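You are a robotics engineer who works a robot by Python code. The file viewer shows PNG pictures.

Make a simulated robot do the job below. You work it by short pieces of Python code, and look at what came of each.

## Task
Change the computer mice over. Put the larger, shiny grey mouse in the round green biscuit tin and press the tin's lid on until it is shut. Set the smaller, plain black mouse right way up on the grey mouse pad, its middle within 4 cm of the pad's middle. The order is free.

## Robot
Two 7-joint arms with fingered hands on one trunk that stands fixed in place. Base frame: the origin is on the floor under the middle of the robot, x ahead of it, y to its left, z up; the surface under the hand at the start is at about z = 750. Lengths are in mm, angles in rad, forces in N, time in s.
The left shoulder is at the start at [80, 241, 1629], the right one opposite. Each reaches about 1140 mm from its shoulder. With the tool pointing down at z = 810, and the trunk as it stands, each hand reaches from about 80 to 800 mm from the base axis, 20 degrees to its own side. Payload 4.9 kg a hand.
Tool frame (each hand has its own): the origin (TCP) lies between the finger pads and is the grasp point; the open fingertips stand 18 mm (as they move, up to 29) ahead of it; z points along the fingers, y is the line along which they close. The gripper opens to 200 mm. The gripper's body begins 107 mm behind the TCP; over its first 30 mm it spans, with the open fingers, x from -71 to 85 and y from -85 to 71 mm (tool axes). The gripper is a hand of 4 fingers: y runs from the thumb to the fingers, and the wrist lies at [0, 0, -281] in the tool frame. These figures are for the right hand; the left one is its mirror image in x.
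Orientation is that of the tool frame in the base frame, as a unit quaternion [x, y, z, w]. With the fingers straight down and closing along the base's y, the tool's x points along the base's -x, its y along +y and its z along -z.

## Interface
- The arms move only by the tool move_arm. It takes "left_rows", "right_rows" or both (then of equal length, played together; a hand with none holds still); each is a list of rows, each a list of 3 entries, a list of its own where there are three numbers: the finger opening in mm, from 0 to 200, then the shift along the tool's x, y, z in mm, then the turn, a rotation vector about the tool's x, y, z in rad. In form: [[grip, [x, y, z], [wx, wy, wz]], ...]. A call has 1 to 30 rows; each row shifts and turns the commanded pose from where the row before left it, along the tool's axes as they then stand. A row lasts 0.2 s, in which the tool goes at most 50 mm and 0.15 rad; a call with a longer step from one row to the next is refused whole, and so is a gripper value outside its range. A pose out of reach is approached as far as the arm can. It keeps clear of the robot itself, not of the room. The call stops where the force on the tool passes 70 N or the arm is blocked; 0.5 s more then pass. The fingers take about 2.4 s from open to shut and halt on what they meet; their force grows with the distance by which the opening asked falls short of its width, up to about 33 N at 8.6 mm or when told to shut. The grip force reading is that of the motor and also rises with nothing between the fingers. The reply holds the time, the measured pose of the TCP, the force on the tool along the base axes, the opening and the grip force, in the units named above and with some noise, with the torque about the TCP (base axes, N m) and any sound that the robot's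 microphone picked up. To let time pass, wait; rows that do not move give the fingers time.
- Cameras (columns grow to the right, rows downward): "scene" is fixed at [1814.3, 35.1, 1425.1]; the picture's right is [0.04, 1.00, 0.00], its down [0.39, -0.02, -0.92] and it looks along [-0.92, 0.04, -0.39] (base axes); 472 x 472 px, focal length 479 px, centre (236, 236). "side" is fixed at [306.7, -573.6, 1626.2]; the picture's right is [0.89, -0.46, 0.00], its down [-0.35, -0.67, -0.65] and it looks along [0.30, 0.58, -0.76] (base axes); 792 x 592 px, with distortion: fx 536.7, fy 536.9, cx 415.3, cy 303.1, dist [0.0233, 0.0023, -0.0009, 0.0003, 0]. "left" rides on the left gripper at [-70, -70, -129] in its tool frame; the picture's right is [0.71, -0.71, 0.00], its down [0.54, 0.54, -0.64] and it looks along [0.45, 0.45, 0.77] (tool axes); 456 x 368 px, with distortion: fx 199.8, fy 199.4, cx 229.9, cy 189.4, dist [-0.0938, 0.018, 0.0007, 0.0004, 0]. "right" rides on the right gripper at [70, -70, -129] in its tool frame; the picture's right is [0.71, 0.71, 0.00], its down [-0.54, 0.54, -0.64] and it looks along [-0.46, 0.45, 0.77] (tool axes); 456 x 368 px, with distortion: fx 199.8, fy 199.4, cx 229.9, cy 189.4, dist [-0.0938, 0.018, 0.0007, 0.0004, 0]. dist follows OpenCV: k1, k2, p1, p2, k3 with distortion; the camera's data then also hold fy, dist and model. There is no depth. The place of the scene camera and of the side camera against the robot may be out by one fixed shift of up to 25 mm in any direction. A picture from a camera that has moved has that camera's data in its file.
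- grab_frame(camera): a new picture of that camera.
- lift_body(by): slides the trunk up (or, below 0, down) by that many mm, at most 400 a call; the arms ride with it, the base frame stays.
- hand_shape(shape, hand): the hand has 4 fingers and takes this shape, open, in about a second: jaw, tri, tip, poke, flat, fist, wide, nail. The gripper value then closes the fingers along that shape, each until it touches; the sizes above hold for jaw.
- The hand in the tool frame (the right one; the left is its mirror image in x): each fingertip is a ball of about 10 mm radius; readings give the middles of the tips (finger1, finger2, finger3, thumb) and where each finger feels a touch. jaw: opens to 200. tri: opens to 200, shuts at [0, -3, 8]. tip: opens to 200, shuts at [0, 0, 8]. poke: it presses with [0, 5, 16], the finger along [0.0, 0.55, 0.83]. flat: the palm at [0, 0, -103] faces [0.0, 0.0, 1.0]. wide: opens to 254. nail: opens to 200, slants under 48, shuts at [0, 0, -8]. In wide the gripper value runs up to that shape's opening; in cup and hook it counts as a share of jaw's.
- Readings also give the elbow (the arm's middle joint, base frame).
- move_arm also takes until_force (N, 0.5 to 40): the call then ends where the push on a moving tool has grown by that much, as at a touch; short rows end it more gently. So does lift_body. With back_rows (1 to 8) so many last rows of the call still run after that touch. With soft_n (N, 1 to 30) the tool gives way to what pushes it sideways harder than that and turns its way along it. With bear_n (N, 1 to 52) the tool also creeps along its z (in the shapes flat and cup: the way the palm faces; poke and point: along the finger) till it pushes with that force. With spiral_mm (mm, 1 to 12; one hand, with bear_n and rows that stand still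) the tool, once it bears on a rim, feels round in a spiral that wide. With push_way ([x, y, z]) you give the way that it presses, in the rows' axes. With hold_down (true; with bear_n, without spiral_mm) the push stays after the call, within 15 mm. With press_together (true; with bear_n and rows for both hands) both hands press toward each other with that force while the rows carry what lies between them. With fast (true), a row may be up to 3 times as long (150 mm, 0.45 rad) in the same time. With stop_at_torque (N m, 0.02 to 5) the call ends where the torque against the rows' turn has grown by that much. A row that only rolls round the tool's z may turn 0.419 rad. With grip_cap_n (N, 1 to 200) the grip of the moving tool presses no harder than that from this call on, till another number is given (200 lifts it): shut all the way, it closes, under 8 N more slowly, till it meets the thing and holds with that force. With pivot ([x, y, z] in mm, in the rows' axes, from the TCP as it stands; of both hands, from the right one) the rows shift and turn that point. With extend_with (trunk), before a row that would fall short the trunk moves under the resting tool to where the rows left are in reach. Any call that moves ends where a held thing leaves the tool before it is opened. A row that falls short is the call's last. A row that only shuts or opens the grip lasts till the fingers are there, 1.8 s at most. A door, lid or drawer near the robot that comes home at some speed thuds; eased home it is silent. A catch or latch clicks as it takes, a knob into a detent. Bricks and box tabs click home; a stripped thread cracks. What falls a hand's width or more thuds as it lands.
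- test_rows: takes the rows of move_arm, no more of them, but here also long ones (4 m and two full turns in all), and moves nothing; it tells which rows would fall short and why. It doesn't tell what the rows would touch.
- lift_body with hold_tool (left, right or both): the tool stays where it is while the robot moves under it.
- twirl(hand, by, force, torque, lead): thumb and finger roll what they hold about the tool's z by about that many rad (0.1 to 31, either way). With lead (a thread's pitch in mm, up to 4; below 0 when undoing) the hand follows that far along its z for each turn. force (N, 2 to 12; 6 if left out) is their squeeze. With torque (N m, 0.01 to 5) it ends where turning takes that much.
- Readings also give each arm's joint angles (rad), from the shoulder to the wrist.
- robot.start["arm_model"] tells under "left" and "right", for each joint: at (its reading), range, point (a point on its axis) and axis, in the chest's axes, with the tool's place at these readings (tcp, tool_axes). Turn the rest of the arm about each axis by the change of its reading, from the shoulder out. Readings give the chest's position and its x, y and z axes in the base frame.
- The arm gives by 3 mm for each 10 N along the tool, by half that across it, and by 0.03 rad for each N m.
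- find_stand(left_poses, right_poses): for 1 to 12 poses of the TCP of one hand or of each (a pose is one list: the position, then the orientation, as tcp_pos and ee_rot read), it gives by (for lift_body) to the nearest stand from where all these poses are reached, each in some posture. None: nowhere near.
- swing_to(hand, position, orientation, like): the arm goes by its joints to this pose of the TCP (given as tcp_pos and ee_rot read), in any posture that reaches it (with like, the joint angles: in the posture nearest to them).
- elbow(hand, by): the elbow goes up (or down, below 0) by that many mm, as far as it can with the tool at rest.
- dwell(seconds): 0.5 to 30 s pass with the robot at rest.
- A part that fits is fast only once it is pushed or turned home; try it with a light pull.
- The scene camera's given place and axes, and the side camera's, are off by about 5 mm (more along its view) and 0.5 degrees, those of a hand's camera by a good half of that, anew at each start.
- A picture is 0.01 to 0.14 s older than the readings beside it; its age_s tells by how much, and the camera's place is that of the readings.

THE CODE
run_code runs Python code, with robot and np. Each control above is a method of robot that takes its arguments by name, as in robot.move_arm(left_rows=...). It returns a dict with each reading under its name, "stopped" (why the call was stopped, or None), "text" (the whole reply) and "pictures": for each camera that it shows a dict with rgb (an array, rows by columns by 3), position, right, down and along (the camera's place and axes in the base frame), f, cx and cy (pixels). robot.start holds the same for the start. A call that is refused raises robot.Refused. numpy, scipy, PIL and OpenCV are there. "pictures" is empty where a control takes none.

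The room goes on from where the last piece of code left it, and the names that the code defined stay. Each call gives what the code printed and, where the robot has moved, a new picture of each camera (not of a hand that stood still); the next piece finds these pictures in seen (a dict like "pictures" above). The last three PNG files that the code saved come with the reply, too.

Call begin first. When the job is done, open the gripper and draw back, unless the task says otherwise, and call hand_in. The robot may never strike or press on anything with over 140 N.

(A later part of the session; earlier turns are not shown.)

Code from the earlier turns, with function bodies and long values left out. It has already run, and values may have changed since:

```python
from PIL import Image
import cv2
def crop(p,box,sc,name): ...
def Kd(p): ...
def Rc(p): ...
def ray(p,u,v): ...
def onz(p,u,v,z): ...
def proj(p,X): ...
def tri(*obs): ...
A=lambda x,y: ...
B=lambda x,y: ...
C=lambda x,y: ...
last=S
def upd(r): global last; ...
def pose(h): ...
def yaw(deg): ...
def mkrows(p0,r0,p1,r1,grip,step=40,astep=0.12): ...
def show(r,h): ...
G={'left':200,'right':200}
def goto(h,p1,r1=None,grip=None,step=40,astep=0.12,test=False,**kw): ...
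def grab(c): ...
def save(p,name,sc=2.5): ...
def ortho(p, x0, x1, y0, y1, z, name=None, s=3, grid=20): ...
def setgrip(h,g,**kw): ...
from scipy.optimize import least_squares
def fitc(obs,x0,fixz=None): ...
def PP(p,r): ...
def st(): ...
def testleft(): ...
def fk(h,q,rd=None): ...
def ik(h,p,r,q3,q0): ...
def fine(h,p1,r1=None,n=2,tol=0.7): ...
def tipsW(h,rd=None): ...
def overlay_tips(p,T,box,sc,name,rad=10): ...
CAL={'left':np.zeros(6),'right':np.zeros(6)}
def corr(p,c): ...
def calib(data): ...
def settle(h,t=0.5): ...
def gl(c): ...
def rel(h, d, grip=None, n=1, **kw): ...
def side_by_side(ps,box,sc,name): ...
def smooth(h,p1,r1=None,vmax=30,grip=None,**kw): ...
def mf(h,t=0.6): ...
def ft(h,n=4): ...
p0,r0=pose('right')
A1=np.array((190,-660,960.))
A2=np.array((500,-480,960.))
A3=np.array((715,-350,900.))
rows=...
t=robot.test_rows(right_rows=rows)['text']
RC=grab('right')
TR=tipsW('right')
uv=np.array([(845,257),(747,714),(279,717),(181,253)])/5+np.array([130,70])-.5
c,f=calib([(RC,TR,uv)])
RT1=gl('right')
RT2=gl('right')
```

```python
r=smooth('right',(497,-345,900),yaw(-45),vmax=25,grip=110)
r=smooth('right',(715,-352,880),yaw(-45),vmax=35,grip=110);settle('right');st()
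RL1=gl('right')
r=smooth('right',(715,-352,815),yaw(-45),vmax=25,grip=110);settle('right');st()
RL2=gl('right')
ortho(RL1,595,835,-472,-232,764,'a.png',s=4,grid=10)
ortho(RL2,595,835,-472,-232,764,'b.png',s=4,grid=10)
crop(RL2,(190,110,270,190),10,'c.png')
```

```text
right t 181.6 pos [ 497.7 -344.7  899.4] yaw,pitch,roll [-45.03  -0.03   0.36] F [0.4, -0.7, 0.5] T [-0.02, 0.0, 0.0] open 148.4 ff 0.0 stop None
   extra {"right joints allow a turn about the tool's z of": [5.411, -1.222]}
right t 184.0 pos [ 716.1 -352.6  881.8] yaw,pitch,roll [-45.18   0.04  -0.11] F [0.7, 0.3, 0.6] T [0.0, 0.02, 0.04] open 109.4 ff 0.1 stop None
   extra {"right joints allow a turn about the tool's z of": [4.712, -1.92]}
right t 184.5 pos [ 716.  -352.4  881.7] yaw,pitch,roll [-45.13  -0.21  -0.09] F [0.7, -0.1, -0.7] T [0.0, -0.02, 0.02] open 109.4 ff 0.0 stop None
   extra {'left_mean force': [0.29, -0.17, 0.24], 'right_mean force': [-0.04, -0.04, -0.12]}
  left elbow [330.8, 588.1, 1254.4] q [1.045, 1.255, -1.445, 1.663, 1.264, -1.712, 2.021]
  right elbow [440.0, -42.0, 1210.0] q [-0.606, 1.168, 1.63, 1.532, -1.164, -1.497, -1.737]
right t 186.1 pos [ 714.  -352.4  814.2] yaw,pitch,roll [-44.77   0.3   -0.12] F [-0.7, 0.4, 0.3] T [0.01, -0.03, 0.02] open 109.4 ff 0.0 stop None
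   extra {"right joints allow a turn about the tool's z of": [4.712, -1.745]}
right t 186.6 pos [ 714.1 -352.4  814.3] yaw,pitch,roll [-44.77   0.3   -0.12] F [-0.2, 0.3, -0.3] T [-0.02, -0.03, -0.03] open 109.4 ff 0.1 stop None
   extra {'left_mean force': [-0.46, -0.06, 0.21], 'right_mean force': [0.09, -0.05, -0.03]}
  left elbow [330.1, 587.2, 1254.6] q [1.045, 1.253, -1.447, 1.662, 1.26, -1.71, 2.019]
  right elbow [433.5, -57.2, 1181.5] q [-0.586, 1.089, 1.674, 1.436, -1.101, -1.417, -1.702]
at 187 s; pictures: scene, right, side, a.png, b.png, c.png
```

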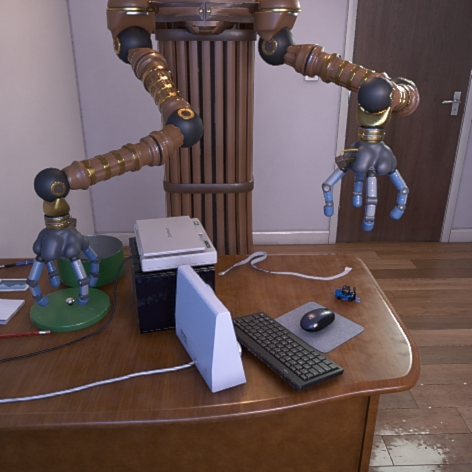

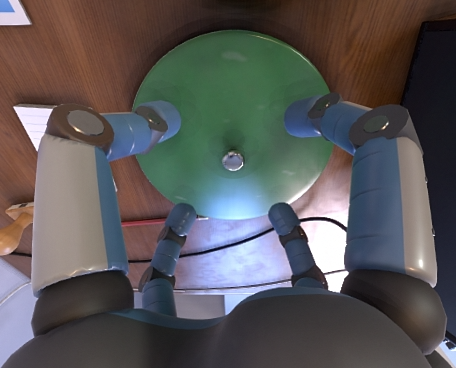

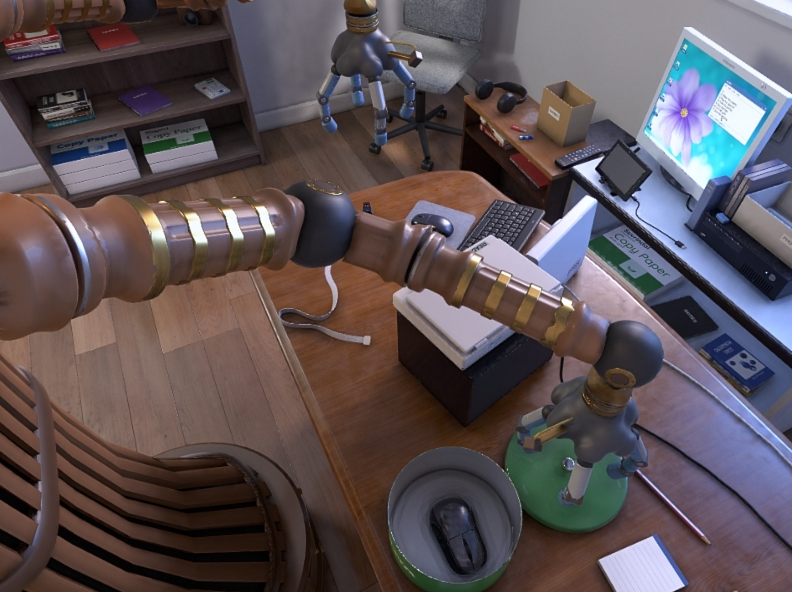

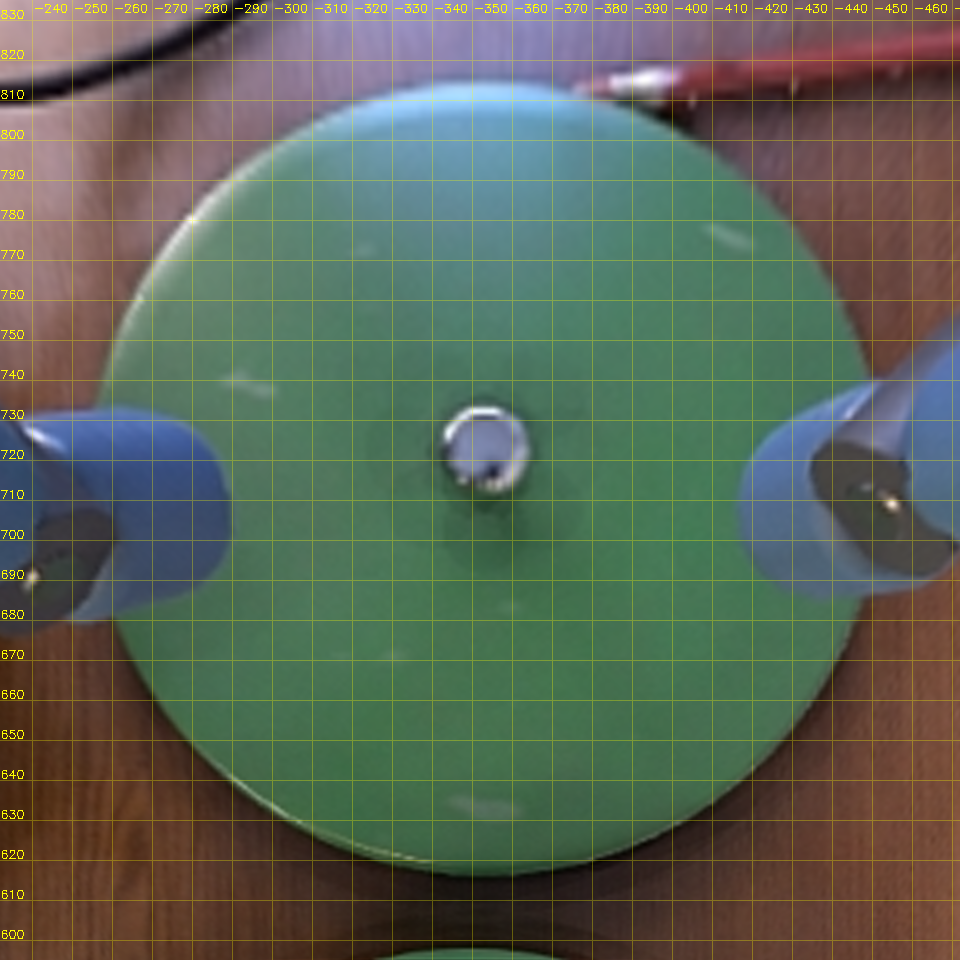

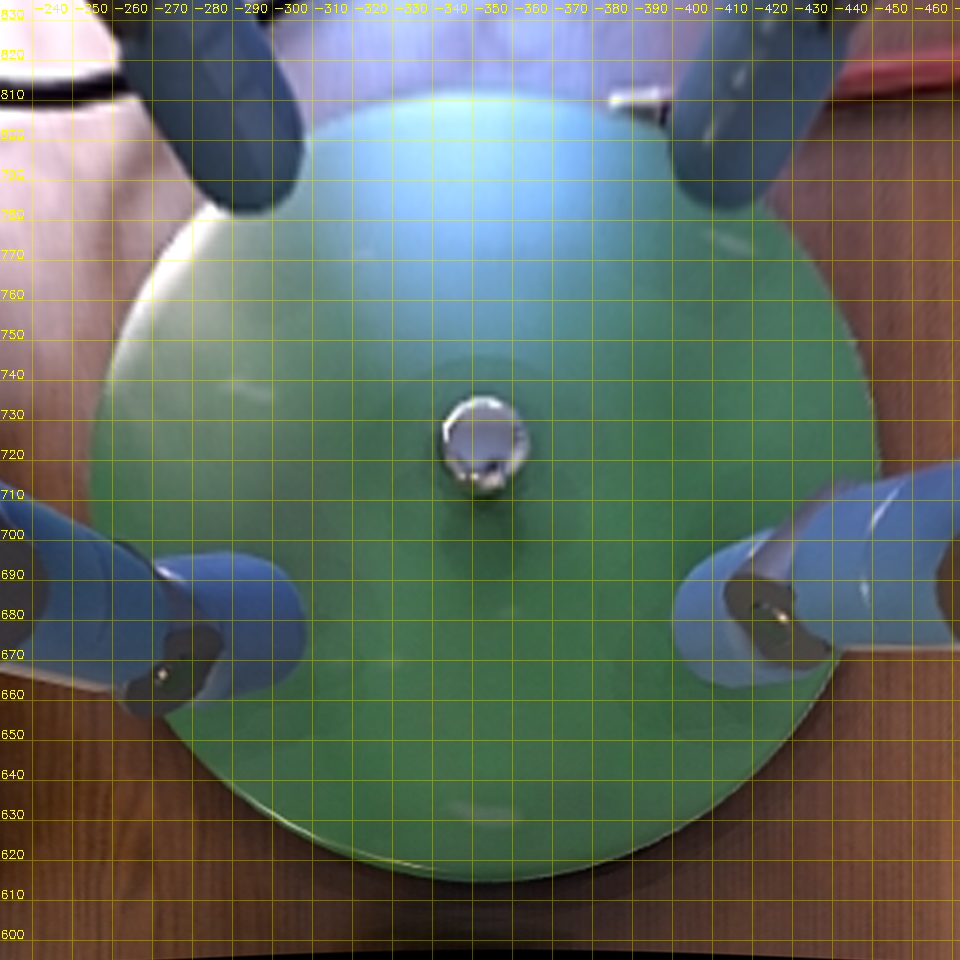

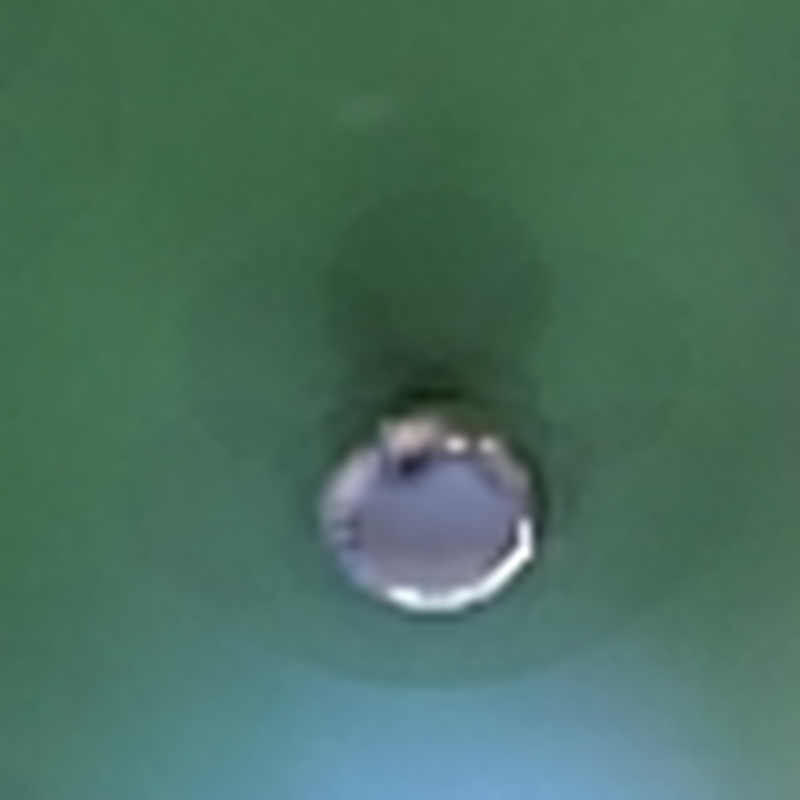

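```python
r=setgrip('right',40); show(r,'right'); print(r['right_fingertips'])
r=goto('right',(714.3,-353,800),yaw(-45),step=6,until_force=3)
r=goto('right',(714.3,-353,776),yaw(-45),step=1.5,until_force=2.5)
print(ft('right',1),last['right_fingertips'])
p=gl('right'); crop(p,(150,100,310,260),6,'a.png')
crop(grab('scene'),(20,240,130,350),7,'b.png')
```

```text
right t 188.5 pos [ 714.1 -352.4  814.3] yaw,pitch,roll [-44.77   0.3   -0.12] F [-0.9, -0.6, -0.5] T [-0.02, -0.01, 0.0] open 40.1 ff 0.1 stop None
   extra {'left_mean force': [-0.19, -0.04, 0.04], 'right_mean force': [-0.17, -0.04, -0.08], "right joints allow a turn about the tool's z of": [4.712, -1.745]}
[[20.8, 0.5, 4.0], [0.4, 22.5, 4.5], [-22.7, -0.6, 3.8], [0.4, -24.9, 5.0]]
right t 189.7 pos [ 713.4 -352.4  799.7] yaw,pitch,roll [-45.28  -0.17  -0.19] F [0.2, -0.4, 0.5] T [-0.05, 0.02, -0.02] open 39.6 ff 0.1 stop None
   extra {"right joints allow a turn about the tool's z of": [4.712, -1.745]}
right t 192.1 pos [ 714.1 -353.3  787.2] yaw,pitch,roll [-45.18  -0.03   0.36] F [1.2, 0.2, -0.2] T [-0.03, -0.03, 0.01] open 39.4 ff 0.1 stop stopped in row 10 (right hand): the force on the tool changed by as much as was asked; the commanded pose now lies on the row's line, as far along as the tool got
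   extra {"right joints allow a turn about the tool's z of": [4.712, -1.745], 'stopped in row 10 (right hand)': "the force on the tool changed by as much as was asked; the commanded pose now lies on the row's line, as far along as the tool got"}
(array([0.13, 0.18, 0.24]), array([ 0.  , -0.01, -0.01])) [[29.0, 0.2, 7.5], [0.0, 30.1, 8.3], [-30.6, 0.5, 8.1], [-0.2, -29.7, 7.7]]
at 193 s; pictures: scene, right, side, a.png, b.png
```

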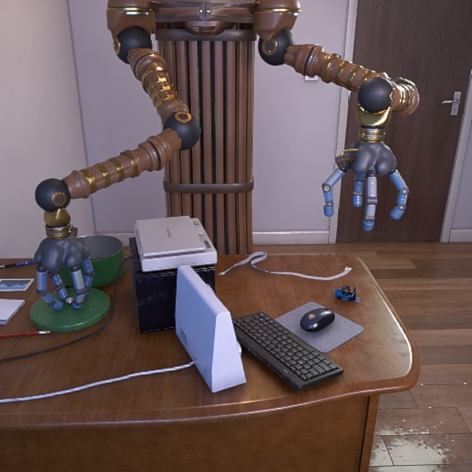

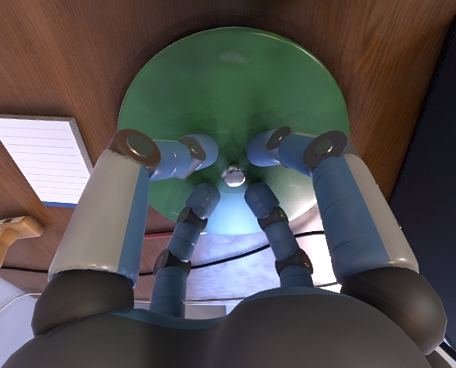

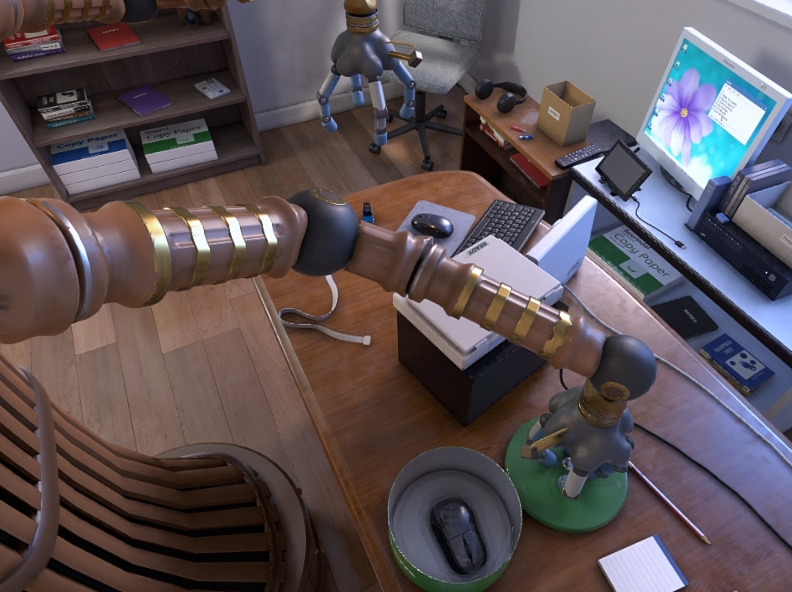

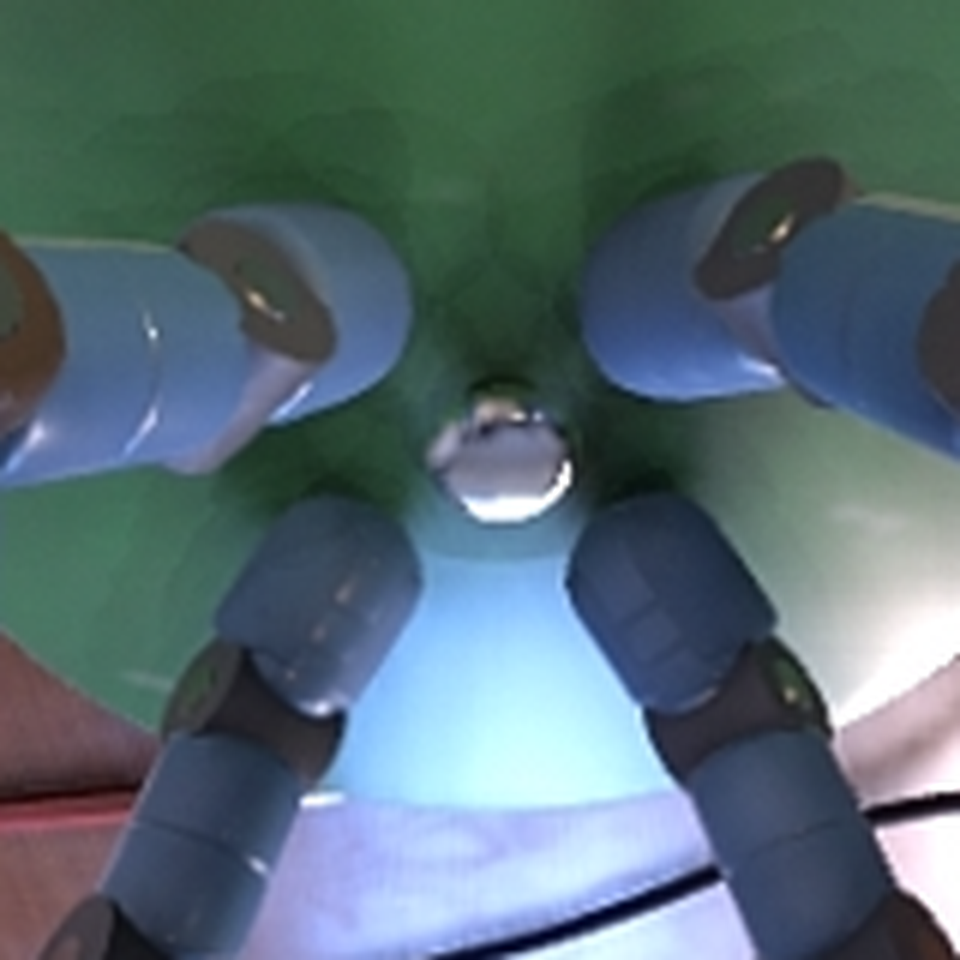

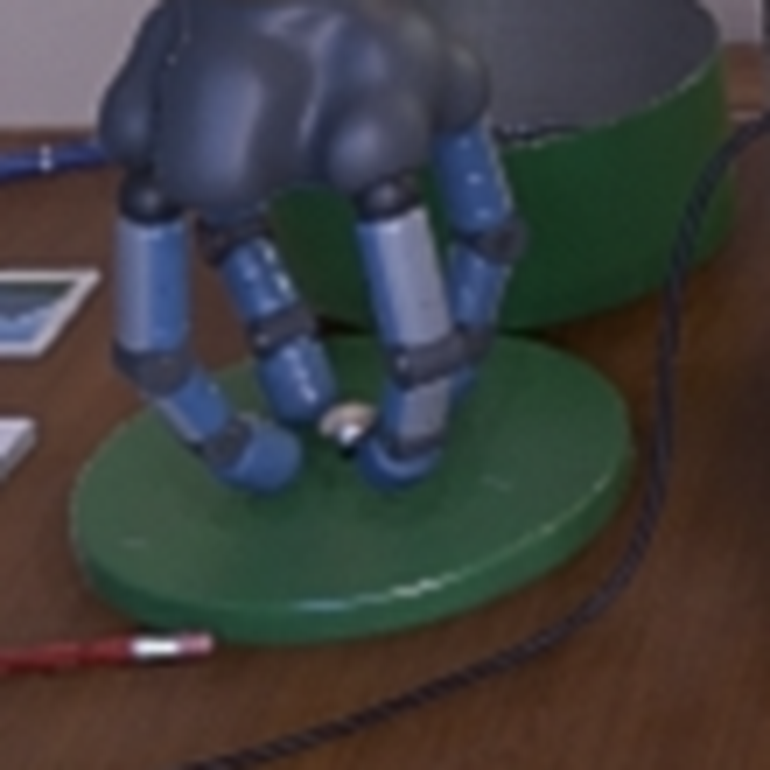

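```python
r=rel('right',(0,0,0.3))
r=setgrip('right',32); show(r,'right')
r=setgrip('right',0,grip_cap_n=18); show(r,'right'); print(r['right_fingertips'])
r=settle('right',1); print(r['right_fingertips'])
RG0=gl('right')
r=rel('right',(0,0,15),n=5)
r=settle('right',2); print(r['right_fingertips'])
RG1=gl('right')
side_by_side([RG0,RG1],(100,10,370,260),2.6,'a.png')
crop(grab('scene'),(20,240,130,350),7,'b.png')
```

```text
right t 193.0 pos [ 714.2 -353.4  787. ] yaw,pitch,roll [-45.18  -0.13   0.32] F [0.7, 0.0, 1.3] T [0.01, -0.01, -0.03] open 39.4 ff 0.0 stop None
   extra {'right_touch': [None, None, [-27.4, -3.9, 19.3], None], "right joints allow a turn about the tool's z of": [4.712, -1.745]}
right t 194.1 pos [ 715.3 -353.1  790.1] yaw,pitch,roll [-45.18  -0.09   0.21] F [-0.1, -0.2, 3.4] T [0.04, -0.02, 0.03] open 32.7 ff 4.8 stop None
   extra {'left_mean force': [-0.08, -0.22, -0.2], 'right_mean force': [0.26, 0.39, 1.37], 'right_touch': [[10.3, -0.1, 8.2], [-0.5, 8.8, 8.0], [-9.8, -0.3, 8.1], None], "right joints allow a turn about the tool's z of": [4.712, -1.745]}
right t 196.1 pos [ 713.3 -352.9  788.3] yaw,pitch,roll [-45.18  -0.09   0.21] F [0.6, 0.2, 0.1] T [0.01, 0.01, 0.01] open 22.4 ff 17.6 stop None
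   extra {'left_mean force': [0.12, -0.17, 0.04], 'right_mean force': [-0.35, -0.3, 0.85], 'right_touch': [[10.0, 1.4, 6.9], [-0.2, 14.7, 6.8], [-10.2, 1.8, 7.5], [0.9, -5.7, 6.8]], "right joints allow a turn about the tool's z of": [4.712, -1.745]}
[[16.3, -0.9, 3.0], [-0.8, 20.7, 5.6], [-15.9, 0.2, 3.8], [0.2, -12.9, 5.7]]
right t 197.1 pos [ 713.3 -353.1  788.4] yaw,pitch,roll [-45.03  -0.24   0.27] F [-0.7, -0.7, 0.4] T [-0.02, -0.02, -0.01] open 22.4 ff 18.2 stop None
   extra {'left_mean force': [-0.16, -0.08, 0.02], 'right_mean force': [-0.51, -0.06, -0.13], 'right_touch': [[10.0, 1.0, 6.8], [0.0, 16.0, 6.9], [-9.7, 1.7, 7.3], [0.2, -6.1, 7.5]]}
[[16.3, -0.9, 3.0], [-0.8, 20.7, 5.6], [-15.9, 0.2, 3.8], [0.2, -12.9, 5.7]]
right t 198.6 pos [ 713.3 -353.5  804. ] yaw,pitch,roll [-45.03  -0.24   0.27] F [0.0, -0.1, 0.0] T [0.0, 0.01, -0.02] open 22.4 ff 17.9 stop None
   extra {'right_touch': [[9.7, 0.8, 7.1], [0.3, 15.6, 7.2], [-9.5, 2.0, 6.6], [0.7, -6.2, 7.0]], "right joints allow a turn about the tool's z of": [4.712, -1.745]}
right t 200.6 pos [ 713.3 -353.4  804. ] yaw,pitch,roll [-45.03  -0.24   0.27] F [0.9, -0.1, -2.0] T [0.01, -0.01, 0.0] open 21.6 ff 17.7 stop None
   extra {'left_mean force': [0.12, 0.07, 0.12], 'right_mean force': [0.04, -0.12, -1.28], 'right_touch': [[9.3, 0.9, 6.3], [0.1, 13.9, 7.9], [-9.5, 1.0, 6.9], [0.1, -7.4, 7.5]]}
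[[16.3, -0.9, 3.0], [-0.8, 20.7, 5.6], [-15.8, -1.0, 3.4], [-0.5, -13.7, 6.3]]
at 201 s; pictures: scene, right, side, a.png, b.png
```

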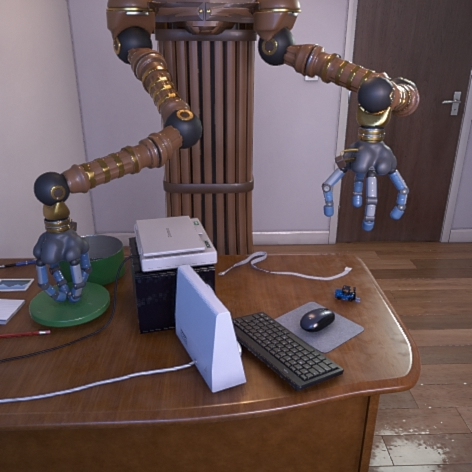

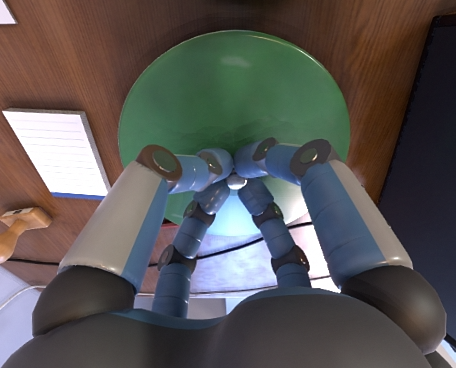

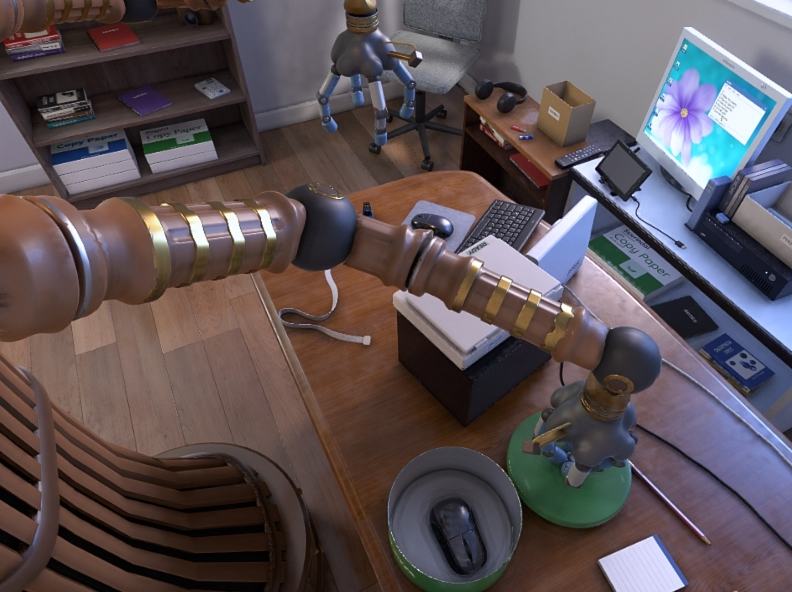

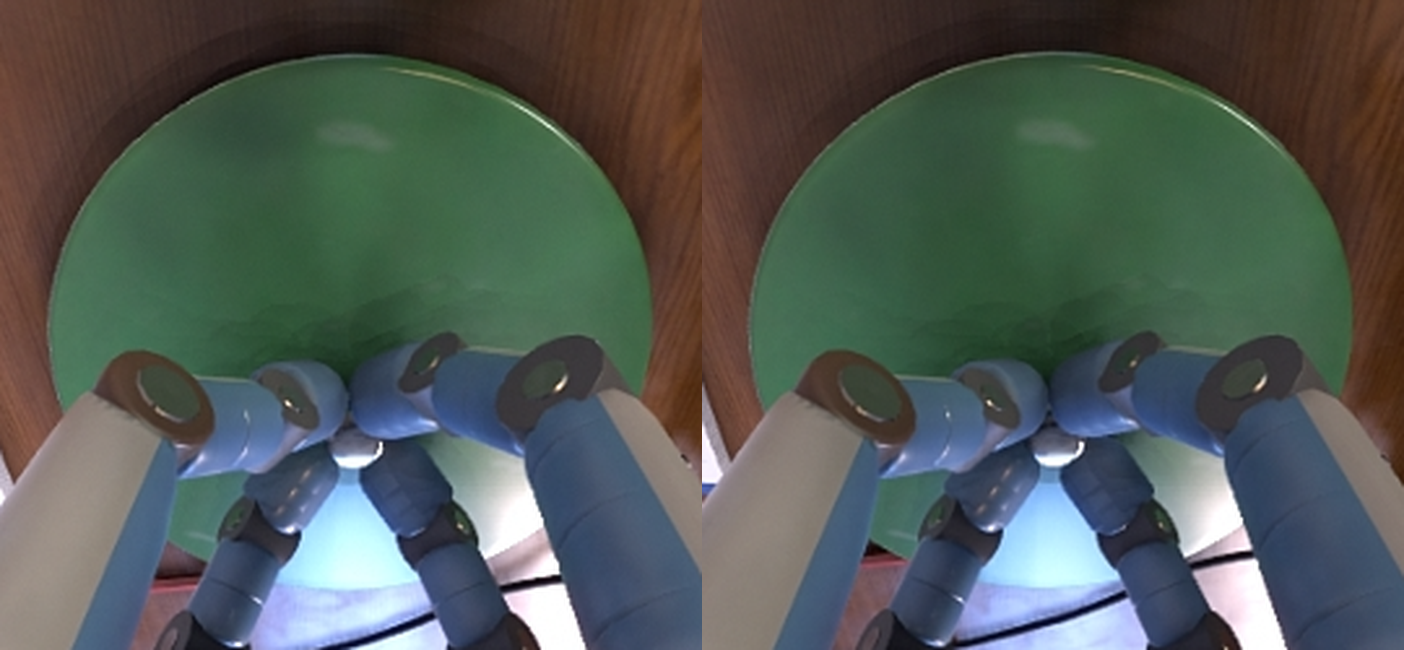

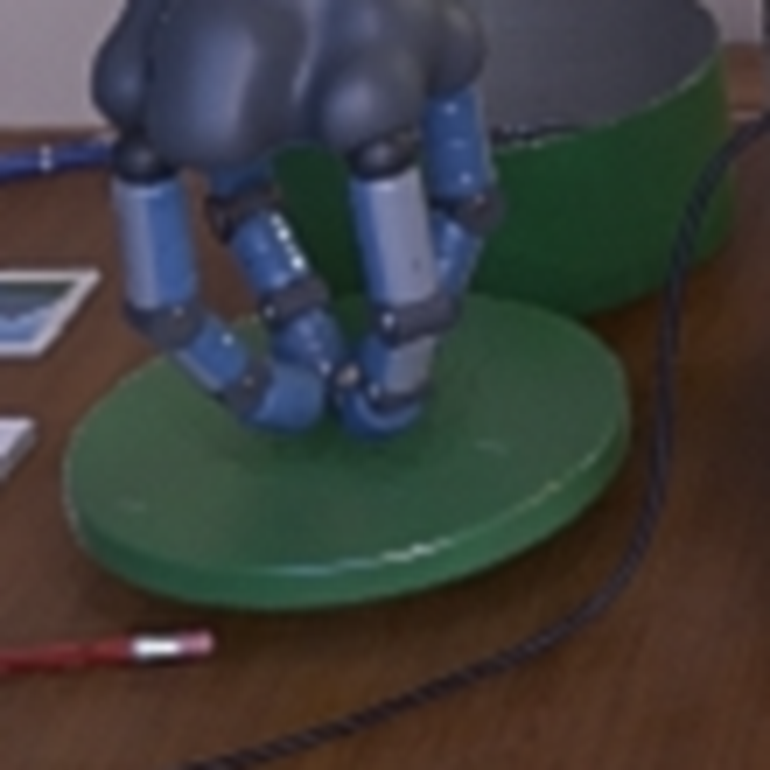

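```python
from scipy.ndimage import map_coordinates, gaussian_filter
def edge_pts(p,C,Rr,z,angs,span=6):
    im=p['rgb'].astype(float); g=im[...,1]-im[...,0]; out=[]
    for a in angs:
        rs=np.arange(Rr-span,Rr+span,0.1)
        W=np.c_[C[0]+rs*np.cos(a),C[1]+rs*np.sin(a),np.full_like(rs,z)]
        uv=proj(p,W); v=map_coordinates(g,[uv[:,1],uv[:,0]],order=1)
        lo,hi=np.median(v[-20:]),np.median(v[:20])
        if hi-lo<18 or hi<8: continue
        k=np.where(v>(lo+hi)/2)[0][-1]
        out.append(uv[k])
    return np.array(out)
angs=np.radians(np.arange(0,360,4))
E={}
for nm,pp,Cc,z in [('RL1',RL1,(715,-353),763),('RL2',RL2,(714,-353),763),('T',p,(714,-353),763),('RG0',RG0,(715,-351),763),('RG1',RG1,(715,-351),778)]:
    e=edge_pts(pp,Cc,100,z,angs); E[nm]=e
    for zz in (z-3,z):
        def res(q): return [np.hypot(*(onz(pp,u,v,zz)[:2]-q[:2]))-q[2] for u,v in e]
        s=least_squares(res,[*Cc,100],loss='soft_l1',f_scale=.4); print(nm,zz,len(e),s.x,np.median(abs(s.fun)))
im=np.array(Image.fromarray(RG1['rgb']).resize((456*3,368*3),Image.LANCZOS))
for u,v in E['RG1']: cv2.circle(im,(int((u+.5)*3),int((v+.5)*3)),2,(255,0,0),-1)
Image.fromarray(im[:800,250:1150]).save('a.png')
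r=smooth('right',(713,-353,890),yaw(-45),vmax=20);settle('right')
```

```text
RL1 760 76 [ 717.01 -353.13  100.59] 0.16783035548623104
RL1 763 76 [ 715.83 -353.15   99.36] 0.16590635370076967
RL2 760 61 [ 716.07 -352.78  101.1 ] 0.12258326130613284
RL2 763 61 [ 714.4  -352.83   99.4 ] 0.12127203568401512
T 760 55 [ 717.61 -352.85  101.65] 0.16613510860725
T 763 55 [ 715.66 -352.91   99.64] 0.16213328390060155
RG0 760 53 [ 720.2  -352.    102.33] 0.15715269680958954
RG0 763 53 [ 718.2  -352.1   100.32] 0.15498664140980623
RG1 775 55 [ 719.28 -351.05  102.21] 0.21449827419642986
RG1 778 55 [ 717.29 -351.13  100.2 ] 0.20976507292755286
right t 202.3 pos [ 715.  -352.4  891. ] yaw,pitch,roll [-44.67   0.27   0.24] F [0.6, -0.3, -2.0] T [0.01, 0.01, -0.02] open 21.7 ff 17.7 stop None
   extra {'right_touch': [[9.5, -0.2, 6.9], [0.4, 13.9, 6.0], [-9.8, 1.4, 7.1], [0.4, -7.2, 6.9]], "right joints allow a turn about the tool's z of": [4.712, -1.745]}
right t 202.8 pos [ 714.9 -352.3  890.8] yaw,pitch,roll [-44.67   0.27   0.24] F [0.2, -0.1, -1.6] T [0.0, -0.03, -0.01] open 21.7 ff 18.1 stop None
   extra {'left_mean force': [-0.06, 0.04, -0.37], 'right_mean force': [-0.15, 0.26, -0.96], 'right_touch': [[10.5, -0.1, 6.8], [0.0, 14.6, 7.3], [-10.4, 1.4, 6.4], [0.5, -7.9, 7.2]]}
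at 203 s; pictures: scene, right, side, a.png
```

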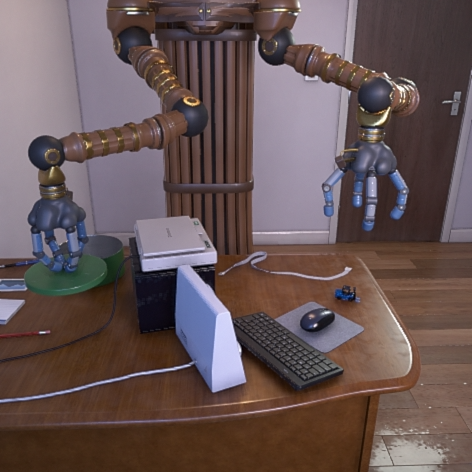

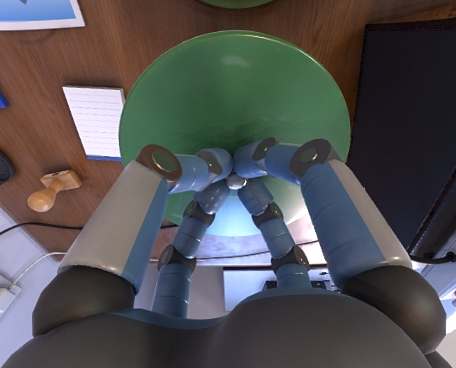

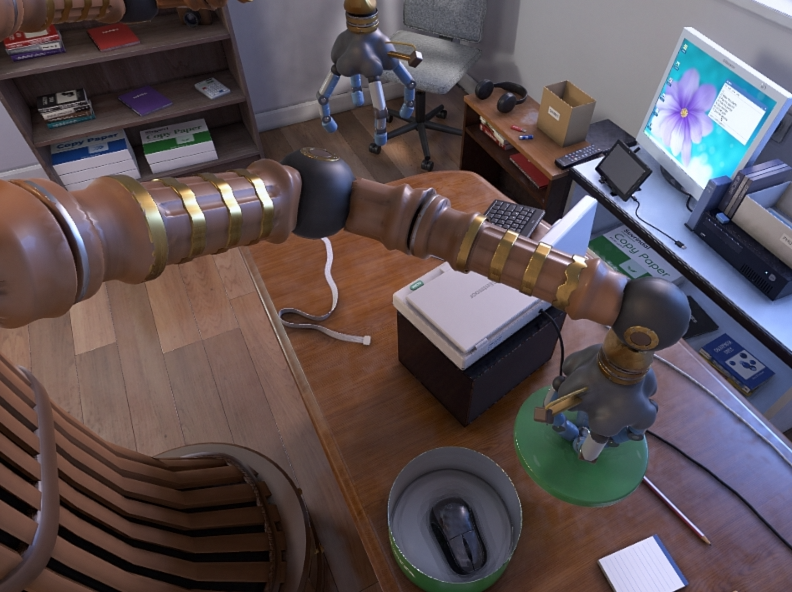

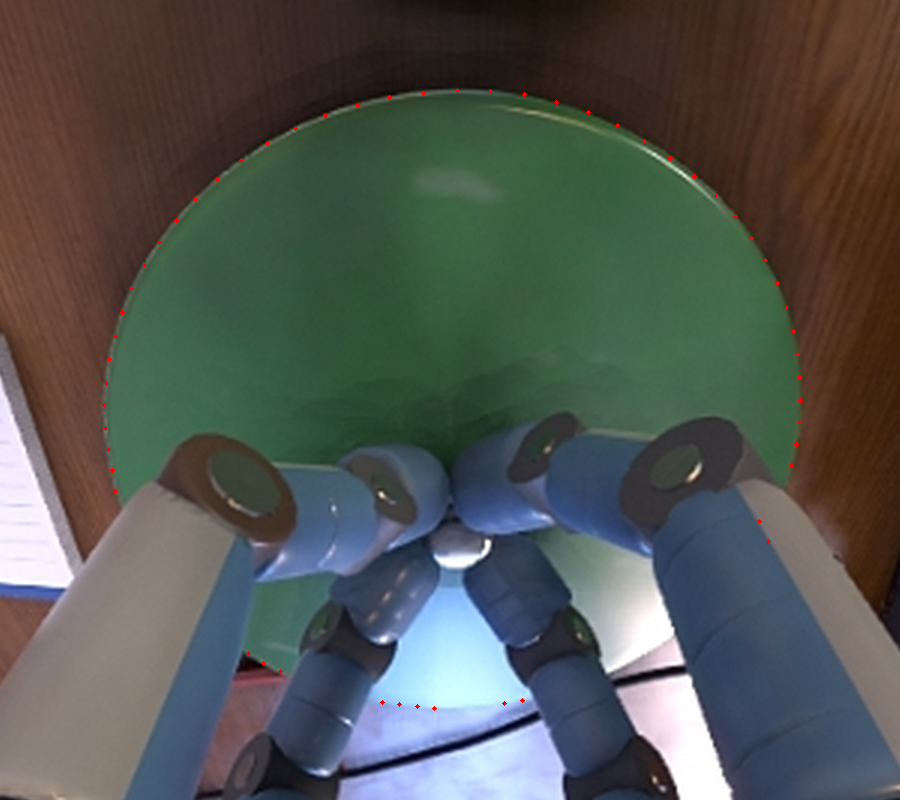

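```python
def fit3(pp,e,x0,Rr):
    rays=[ray(pp,u,v) for u,v in e]; o=rays[0][0]; D=np.array([d for _,d in rays])
    def res(q):
        n=np.array([-q[3],-q[4],1.]); n/=np.linalg.norm(n); C=q[:3]
        t=((C-o)@n)/(D@n); X=o+D*t[:,None]
        return np.linalg.norm(X-C,axis=1)-Rr
    s=least_squares(res,[*x0,0,0],loss='cauchy',f_scale=.3,x_scale=[1,1,1,.01,.01])
    return s.x[:3],np.degrees(s.x[3:]),np.median(abs(s.fun))
def lid_now():
    pp=gl('right'); tp,tr=pose('right')
    e=edge_pts(pp,tp[:2]+[3,2],100,tp[2]-25,np.radians(np.arange(0,360,2)))
    C,tl,m=fit3(pp,e,tp+[3,2,-25],99.4); print('lid',C,'rel',C-tp,'slope deg dz/dx,dz/dy',tl,m,len(e)); return pp,C,tl
for nm,pp,z in [('RL2',RL2,763),('T',p,763),('RG0',RG0,764),('RG1',RG1,779)]:
    e=edge_pts(pp,(715,-352),100,z,np.radians(np.arange(0,360,2))); print(nm,fit3(pp,e,(715,-352,z),99.4))
lid_now()
def rim_pts(p,C,Rr,z,angs,span=3):
    im=p['rgb'].astype(float).sum(-1); out=[]
    for a in angs:
        rs=np.arange(Rr-span,Rr+span,0.1)
        W=np.c_[C[0]+rs*np.cos(a),C[1]+rs*np.sin(a),np.full_like(rs,z)]
        uv=proj(p,W); v=map_coordinates(im,[uv[:,1],uv[:,0]],order=3)
        k=np.argmax(v)
        if v[k]-max(v[0],v[-1])>30: out.append(uv[k])
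    return np.array(out)
e1=rim_pts(RT1,(499.6,-347.8),98.7,829.5,angs);e2=rim_pts(RT2,(499.6,-347.8),98.7,829.5,angs)
print(len(e1),len(e2),fitc([(RT1,e1),(RT2,e2)],[499,-348,829,98]))
for Rr in (98,98.7):
    print(Rr,fit3(RT1,e1,(499,-348,829),Rr),fit3(RT2,e2,(499,-348,829),Rr))
```

```text
RL2 (array([ 714.44, -352.68,  763.07]), array([ 0.02, -0.15]), np.float64(0.11314992080153985))
T (array([ 715.4 , -352.85,  763.14]), array([ 0.14, -0.24]), np.float64(0.09812899688554211))
RG0 (array([ 717.48, -351.82,  764.85]), array([-0.29, -0.65]), np.float64(0.11492144704468643))
RG1 (array([ 716.72, -350.76,  779.66]), array([-0.33, -0.63]), np.float64(0.12753315380784613))
lid [ 716.01 -350.34  865.35] rel [  1.11   1.96 -25.45] slope deg dz/dx,dz/dy [ 0.33 -0.35] 0.12206391787415782 107
79 71 (array([ 500.4 , -347.81,  828.42,   99.1 ]), np.float64(0.3817608651350729))
98 (array([ 499.66, -347.84,  831.07]), array([-0.59, -0.07]), np.float64(0.1556699958996859)) (array([ 499.12, -347.77,  830.7 ]), array([-0.34,  0.12]), np.float64(0.1009003166497564))
98.7 (array([ 500.34, -347.87,  829.49]), array([-0.59, -0.08]), np.float64(0.15619712400905428)) (array([ 499.83, -347.8 ,  829.5 ]), array([-0.34,  0.12]), np.float64(0.10141871745349818))
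at 203 s; pictures: none, as the robot has not moved
```

```python
r=smooth('right',(497.5,-350,890),yaw(-45),vmax=25);settle('right');st()
r=goto('right',(497.5,-350,876),yaw(-45),step=5,until_force=3);settle('right')
pp,Cl,tl=lid_now(); pp,Cl2,tl=lid_now()
save(pp,'a.png')
crop(grab('scene'),(40,200,140,300),9,'b.png')
crop(grab('side'),(370,420,560,592),5,'c.png')
```

```text
right t 205.8 pos [ 496.6 -349.2  887.5] yaw,pitch,roll [-45.03   0.3   -0.12] F [0.0, -0.4, -1.1] T [0.0, -0.02, -0.03] open 22.0 ff 18.3 stop None
   extra {'right_touch': [[10.5, -0.3, 8.7], [0.1, 14.3, 7.7], [-9.6, -0.3, 6.7], [-0.2, -7.4, 7.8]], "right joints allow a turn about the tool's z of": [5.585, -1.222]}
right t 206.3 pos [ 496.6 -349.3  887.5] yaw,pitch,roll [-45.18   0.13  -0.32] F [0.3, 0.3, -0.8] T [-0.03, 0.01, 0.04] open 22.0 ff 18.3 stop None
   extra {'left_mean force': [0.13, -0.04, 0.25], 'right_mean force': [-0.14, -0.13, -1.67], 'right_touch': [[9.4, 0.2, 8.0], [-0.3, 14.2, 8.1], [-9.5, -0.3, 6.8], [-0.4, -6.2, 8.3]]}
  left elbow [331.4, 589.6, 1255.4] q [1.044, 1.253, -1.447, 1.658, 1.26, -1.71, 2.019]
  right elbow [352.0, 39.0, 1168.9] q [-0.906, 1.079, 1.852, 2.161, -1.014, -1.627, -2.093]
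right t 207.3 pos [ 497.3 -349.7  877.1] yaw,pitch,roll [-45.18  -0.24   0.27] F [-0.9, -0.1, -1.2] T [-0.01, -0.02, 0.0] open 22.0 ff 17.5 stop None
   extra {'right_touch': [[10.3, -0.2, 7.7], [0.1, 13.8, 8.0], [-10.8, 0.3, 7.3], [0.4, -6.5, 8.0]], "right joints allow a turn about the tool's z of": [5.585, -1.222]}
right t 207.8 pos [ 497.1 -349.9  877.5] yaw,pitch,roll [-45.18  -0.19   0.17] F [-0.8, -1.5, -1.7] T [0.02, -0.03, 0.02] open 22.0 ff 17.9 stop None
   extra {'left_mean force': [0.22, 0.12, -0.01], 'right_mean force': [0.25, -0.25, -1.45], 'right_touch': [[9.5, -1.0, 7.0], [0.4, 14.5, 8.6], [-9.4, 0.1, 7.2], [0.0, -7.3, 8.3]]}
lid [ 499.33 -349.09  853.11] rel [  2.23   0.81 -24.39] slope deg dz/dx,dz/dy [0.52 0.21] 0.08094653394915952 116
lid [ 499.34 -349.07  853.09] rel [  2.24   0.83 -24.41] slope deg dz/dx,dz/dy [0.52 0.18] 0.07303962160467847 116
at 208 s; pictures: scene, right, side, a.png, b.png, c.png
```

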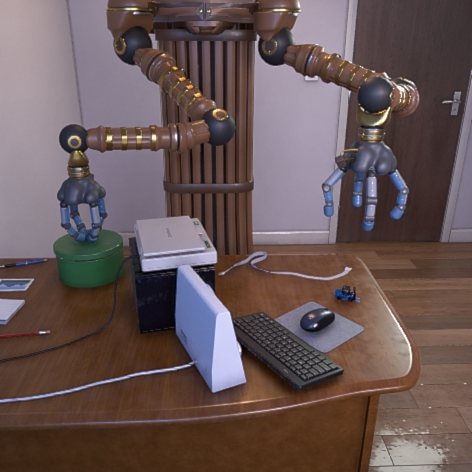

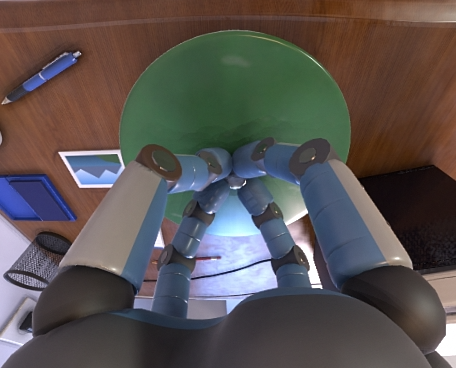

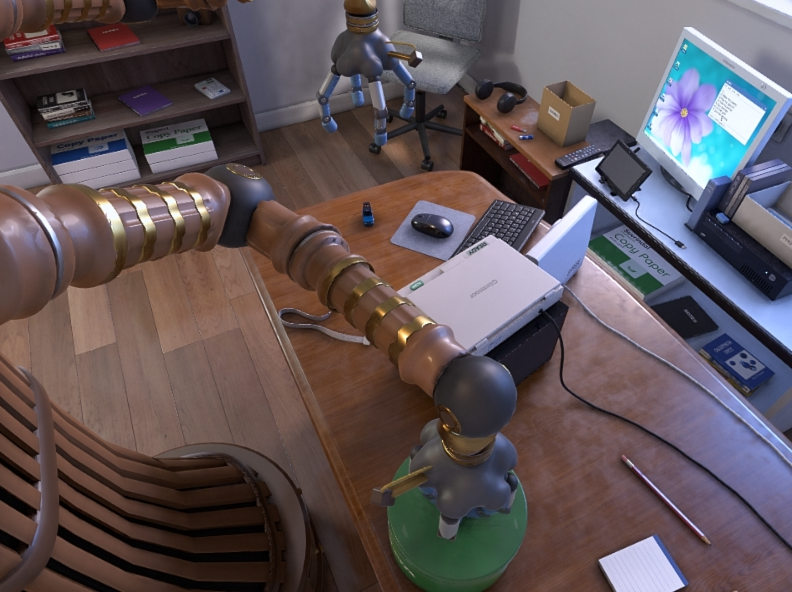

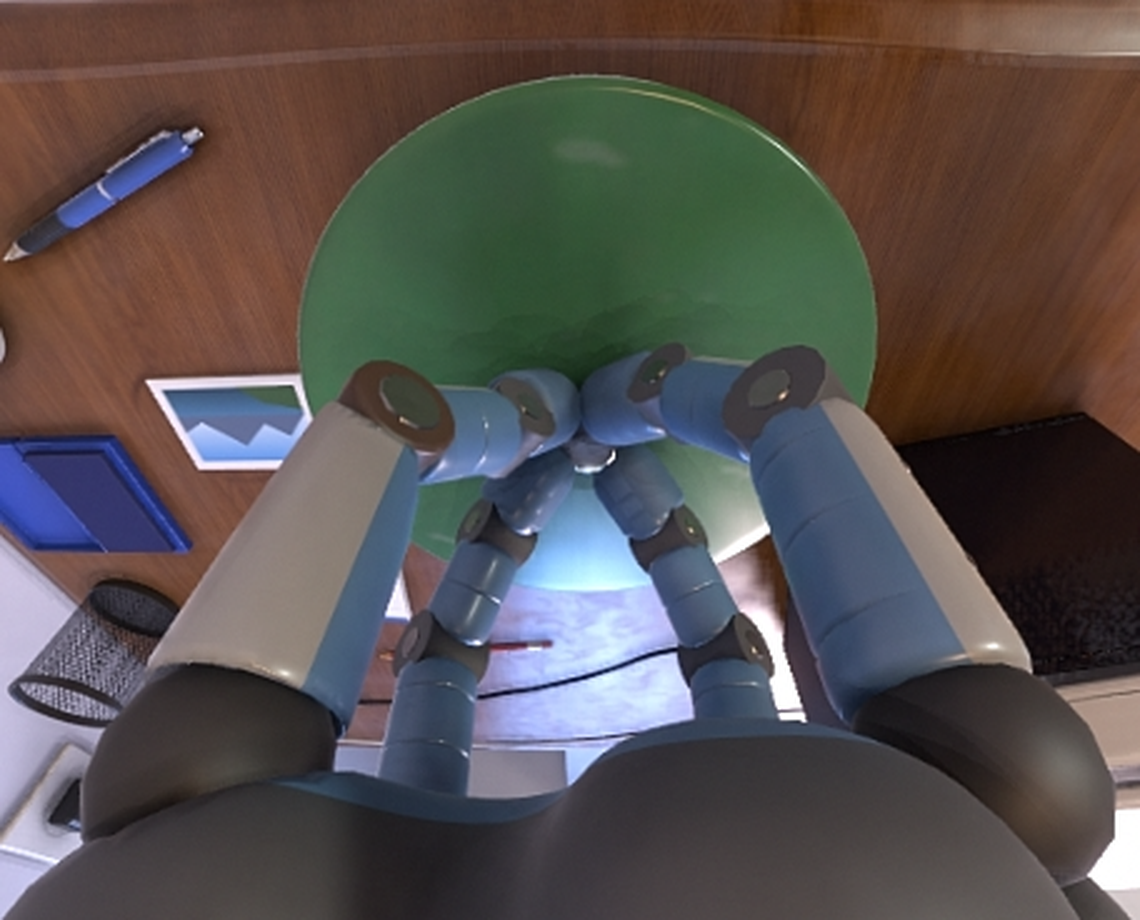

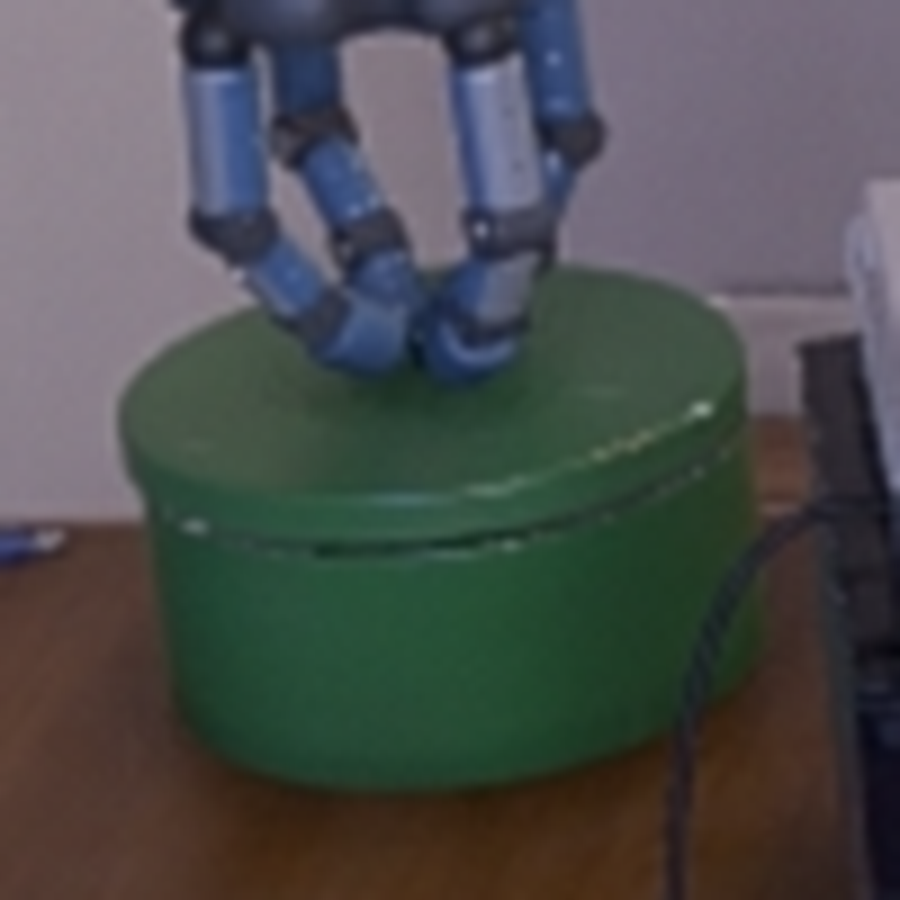

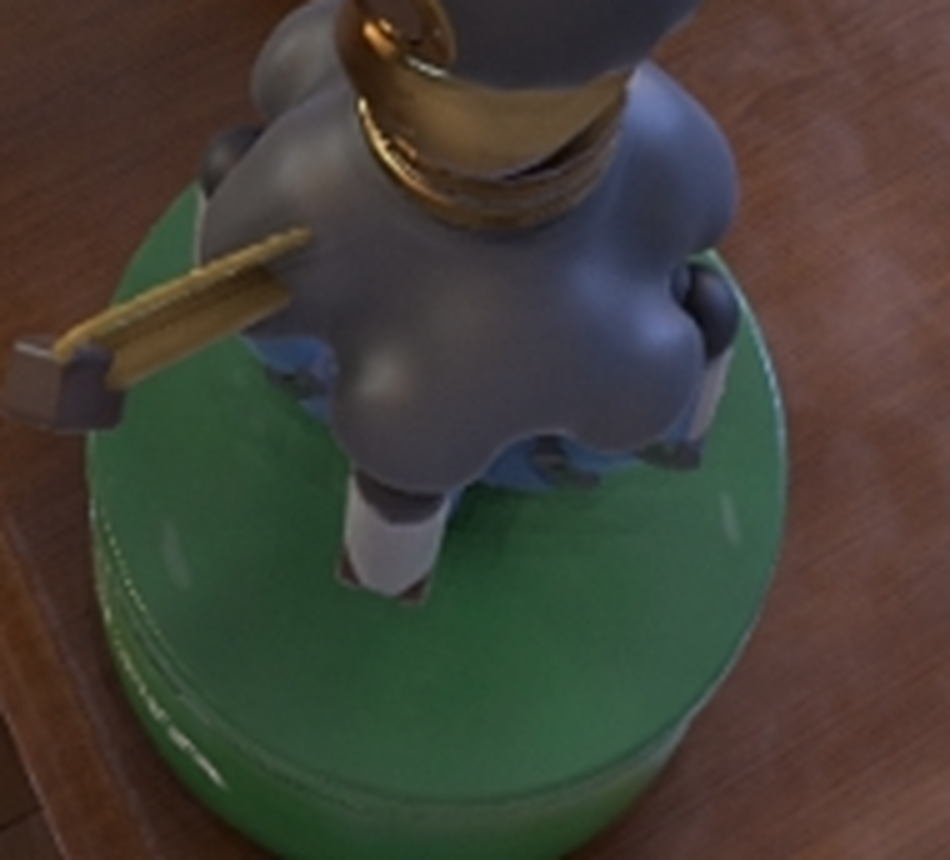

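```python
def relrot(h,d,w_deg,n=1,**kw):
    _,r0=pose(h); v=r0.inv().apply(np.array(d,float)/n); w=r0.inv().apply(np.radians(w_deg))/n
    r=upd(robot.move_arm(**{h+'_rows':[[G[h],[float(x) for x in v],[float(x) for x in w]]]*n},**kw)); show(r,h); return r
TIN=np.array([499.8,-347.8])
r=relrot('right',(0.6,1.3,-4),(-0.2,0.4,0),n=2,until_force=3); settle('right')
pp,Cl,tl=lid_now()
d=TIN-Cl[:2]
if np.linalg.norm(d)>0.6:
    r=rel('right',(d[0],d[1],-1),until_force=3); settle('right'); pp,Cl,tl=lid_now()
crop(grab('scene'),(40,200,140,300),9,'b.png')
```

```text
right t 208.6 pos [ 498.2 -349.   873.8] yaw,pitch,roll [-45.18   0.36   0.03] F [0.8, -0.6, -1.7] T [-0.01, -0.04, 0.02] open 22.0 ff 18.2 stop None
   extra {'right_touch': [[10.3, 0.0, 8.0], [0.0, 13.5, 7.6], [-9.6, 0.6, 7.8], [1.0, -7.0, 8.3]], "right joints allow a turn about the tool's z of": [5.585, -1.222]}
right t 209.1 pos [ 498.1 -349.1  873.9] yaw,pitch,roll [-45.18   0.36   0.03] F [0.4, 0.4, -2.3] T [0.02, 0.0, 0.01] open 22.0 ff 17.8 stop None
   extra {'left_mean force': [0.35, 0.46, 0.27], 'right_mean force': [-0.19, -0.13, -1.19], 'right_touch': [[10.0, 0.0, 7.9], [0.1, 14.1, 7.3], [-9.9, 0.0, 8.5], [0.0, -6.6, 8.3]]}
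lid [ 499.54 -347.27  849.55] rel [  1.44   1.83 -24.35] slope deg dz/dx,dz/dy [ 0.14 -0.06] 0.11976717947618454 115
at 209 s; pictures: scene, right, side, b.png
```

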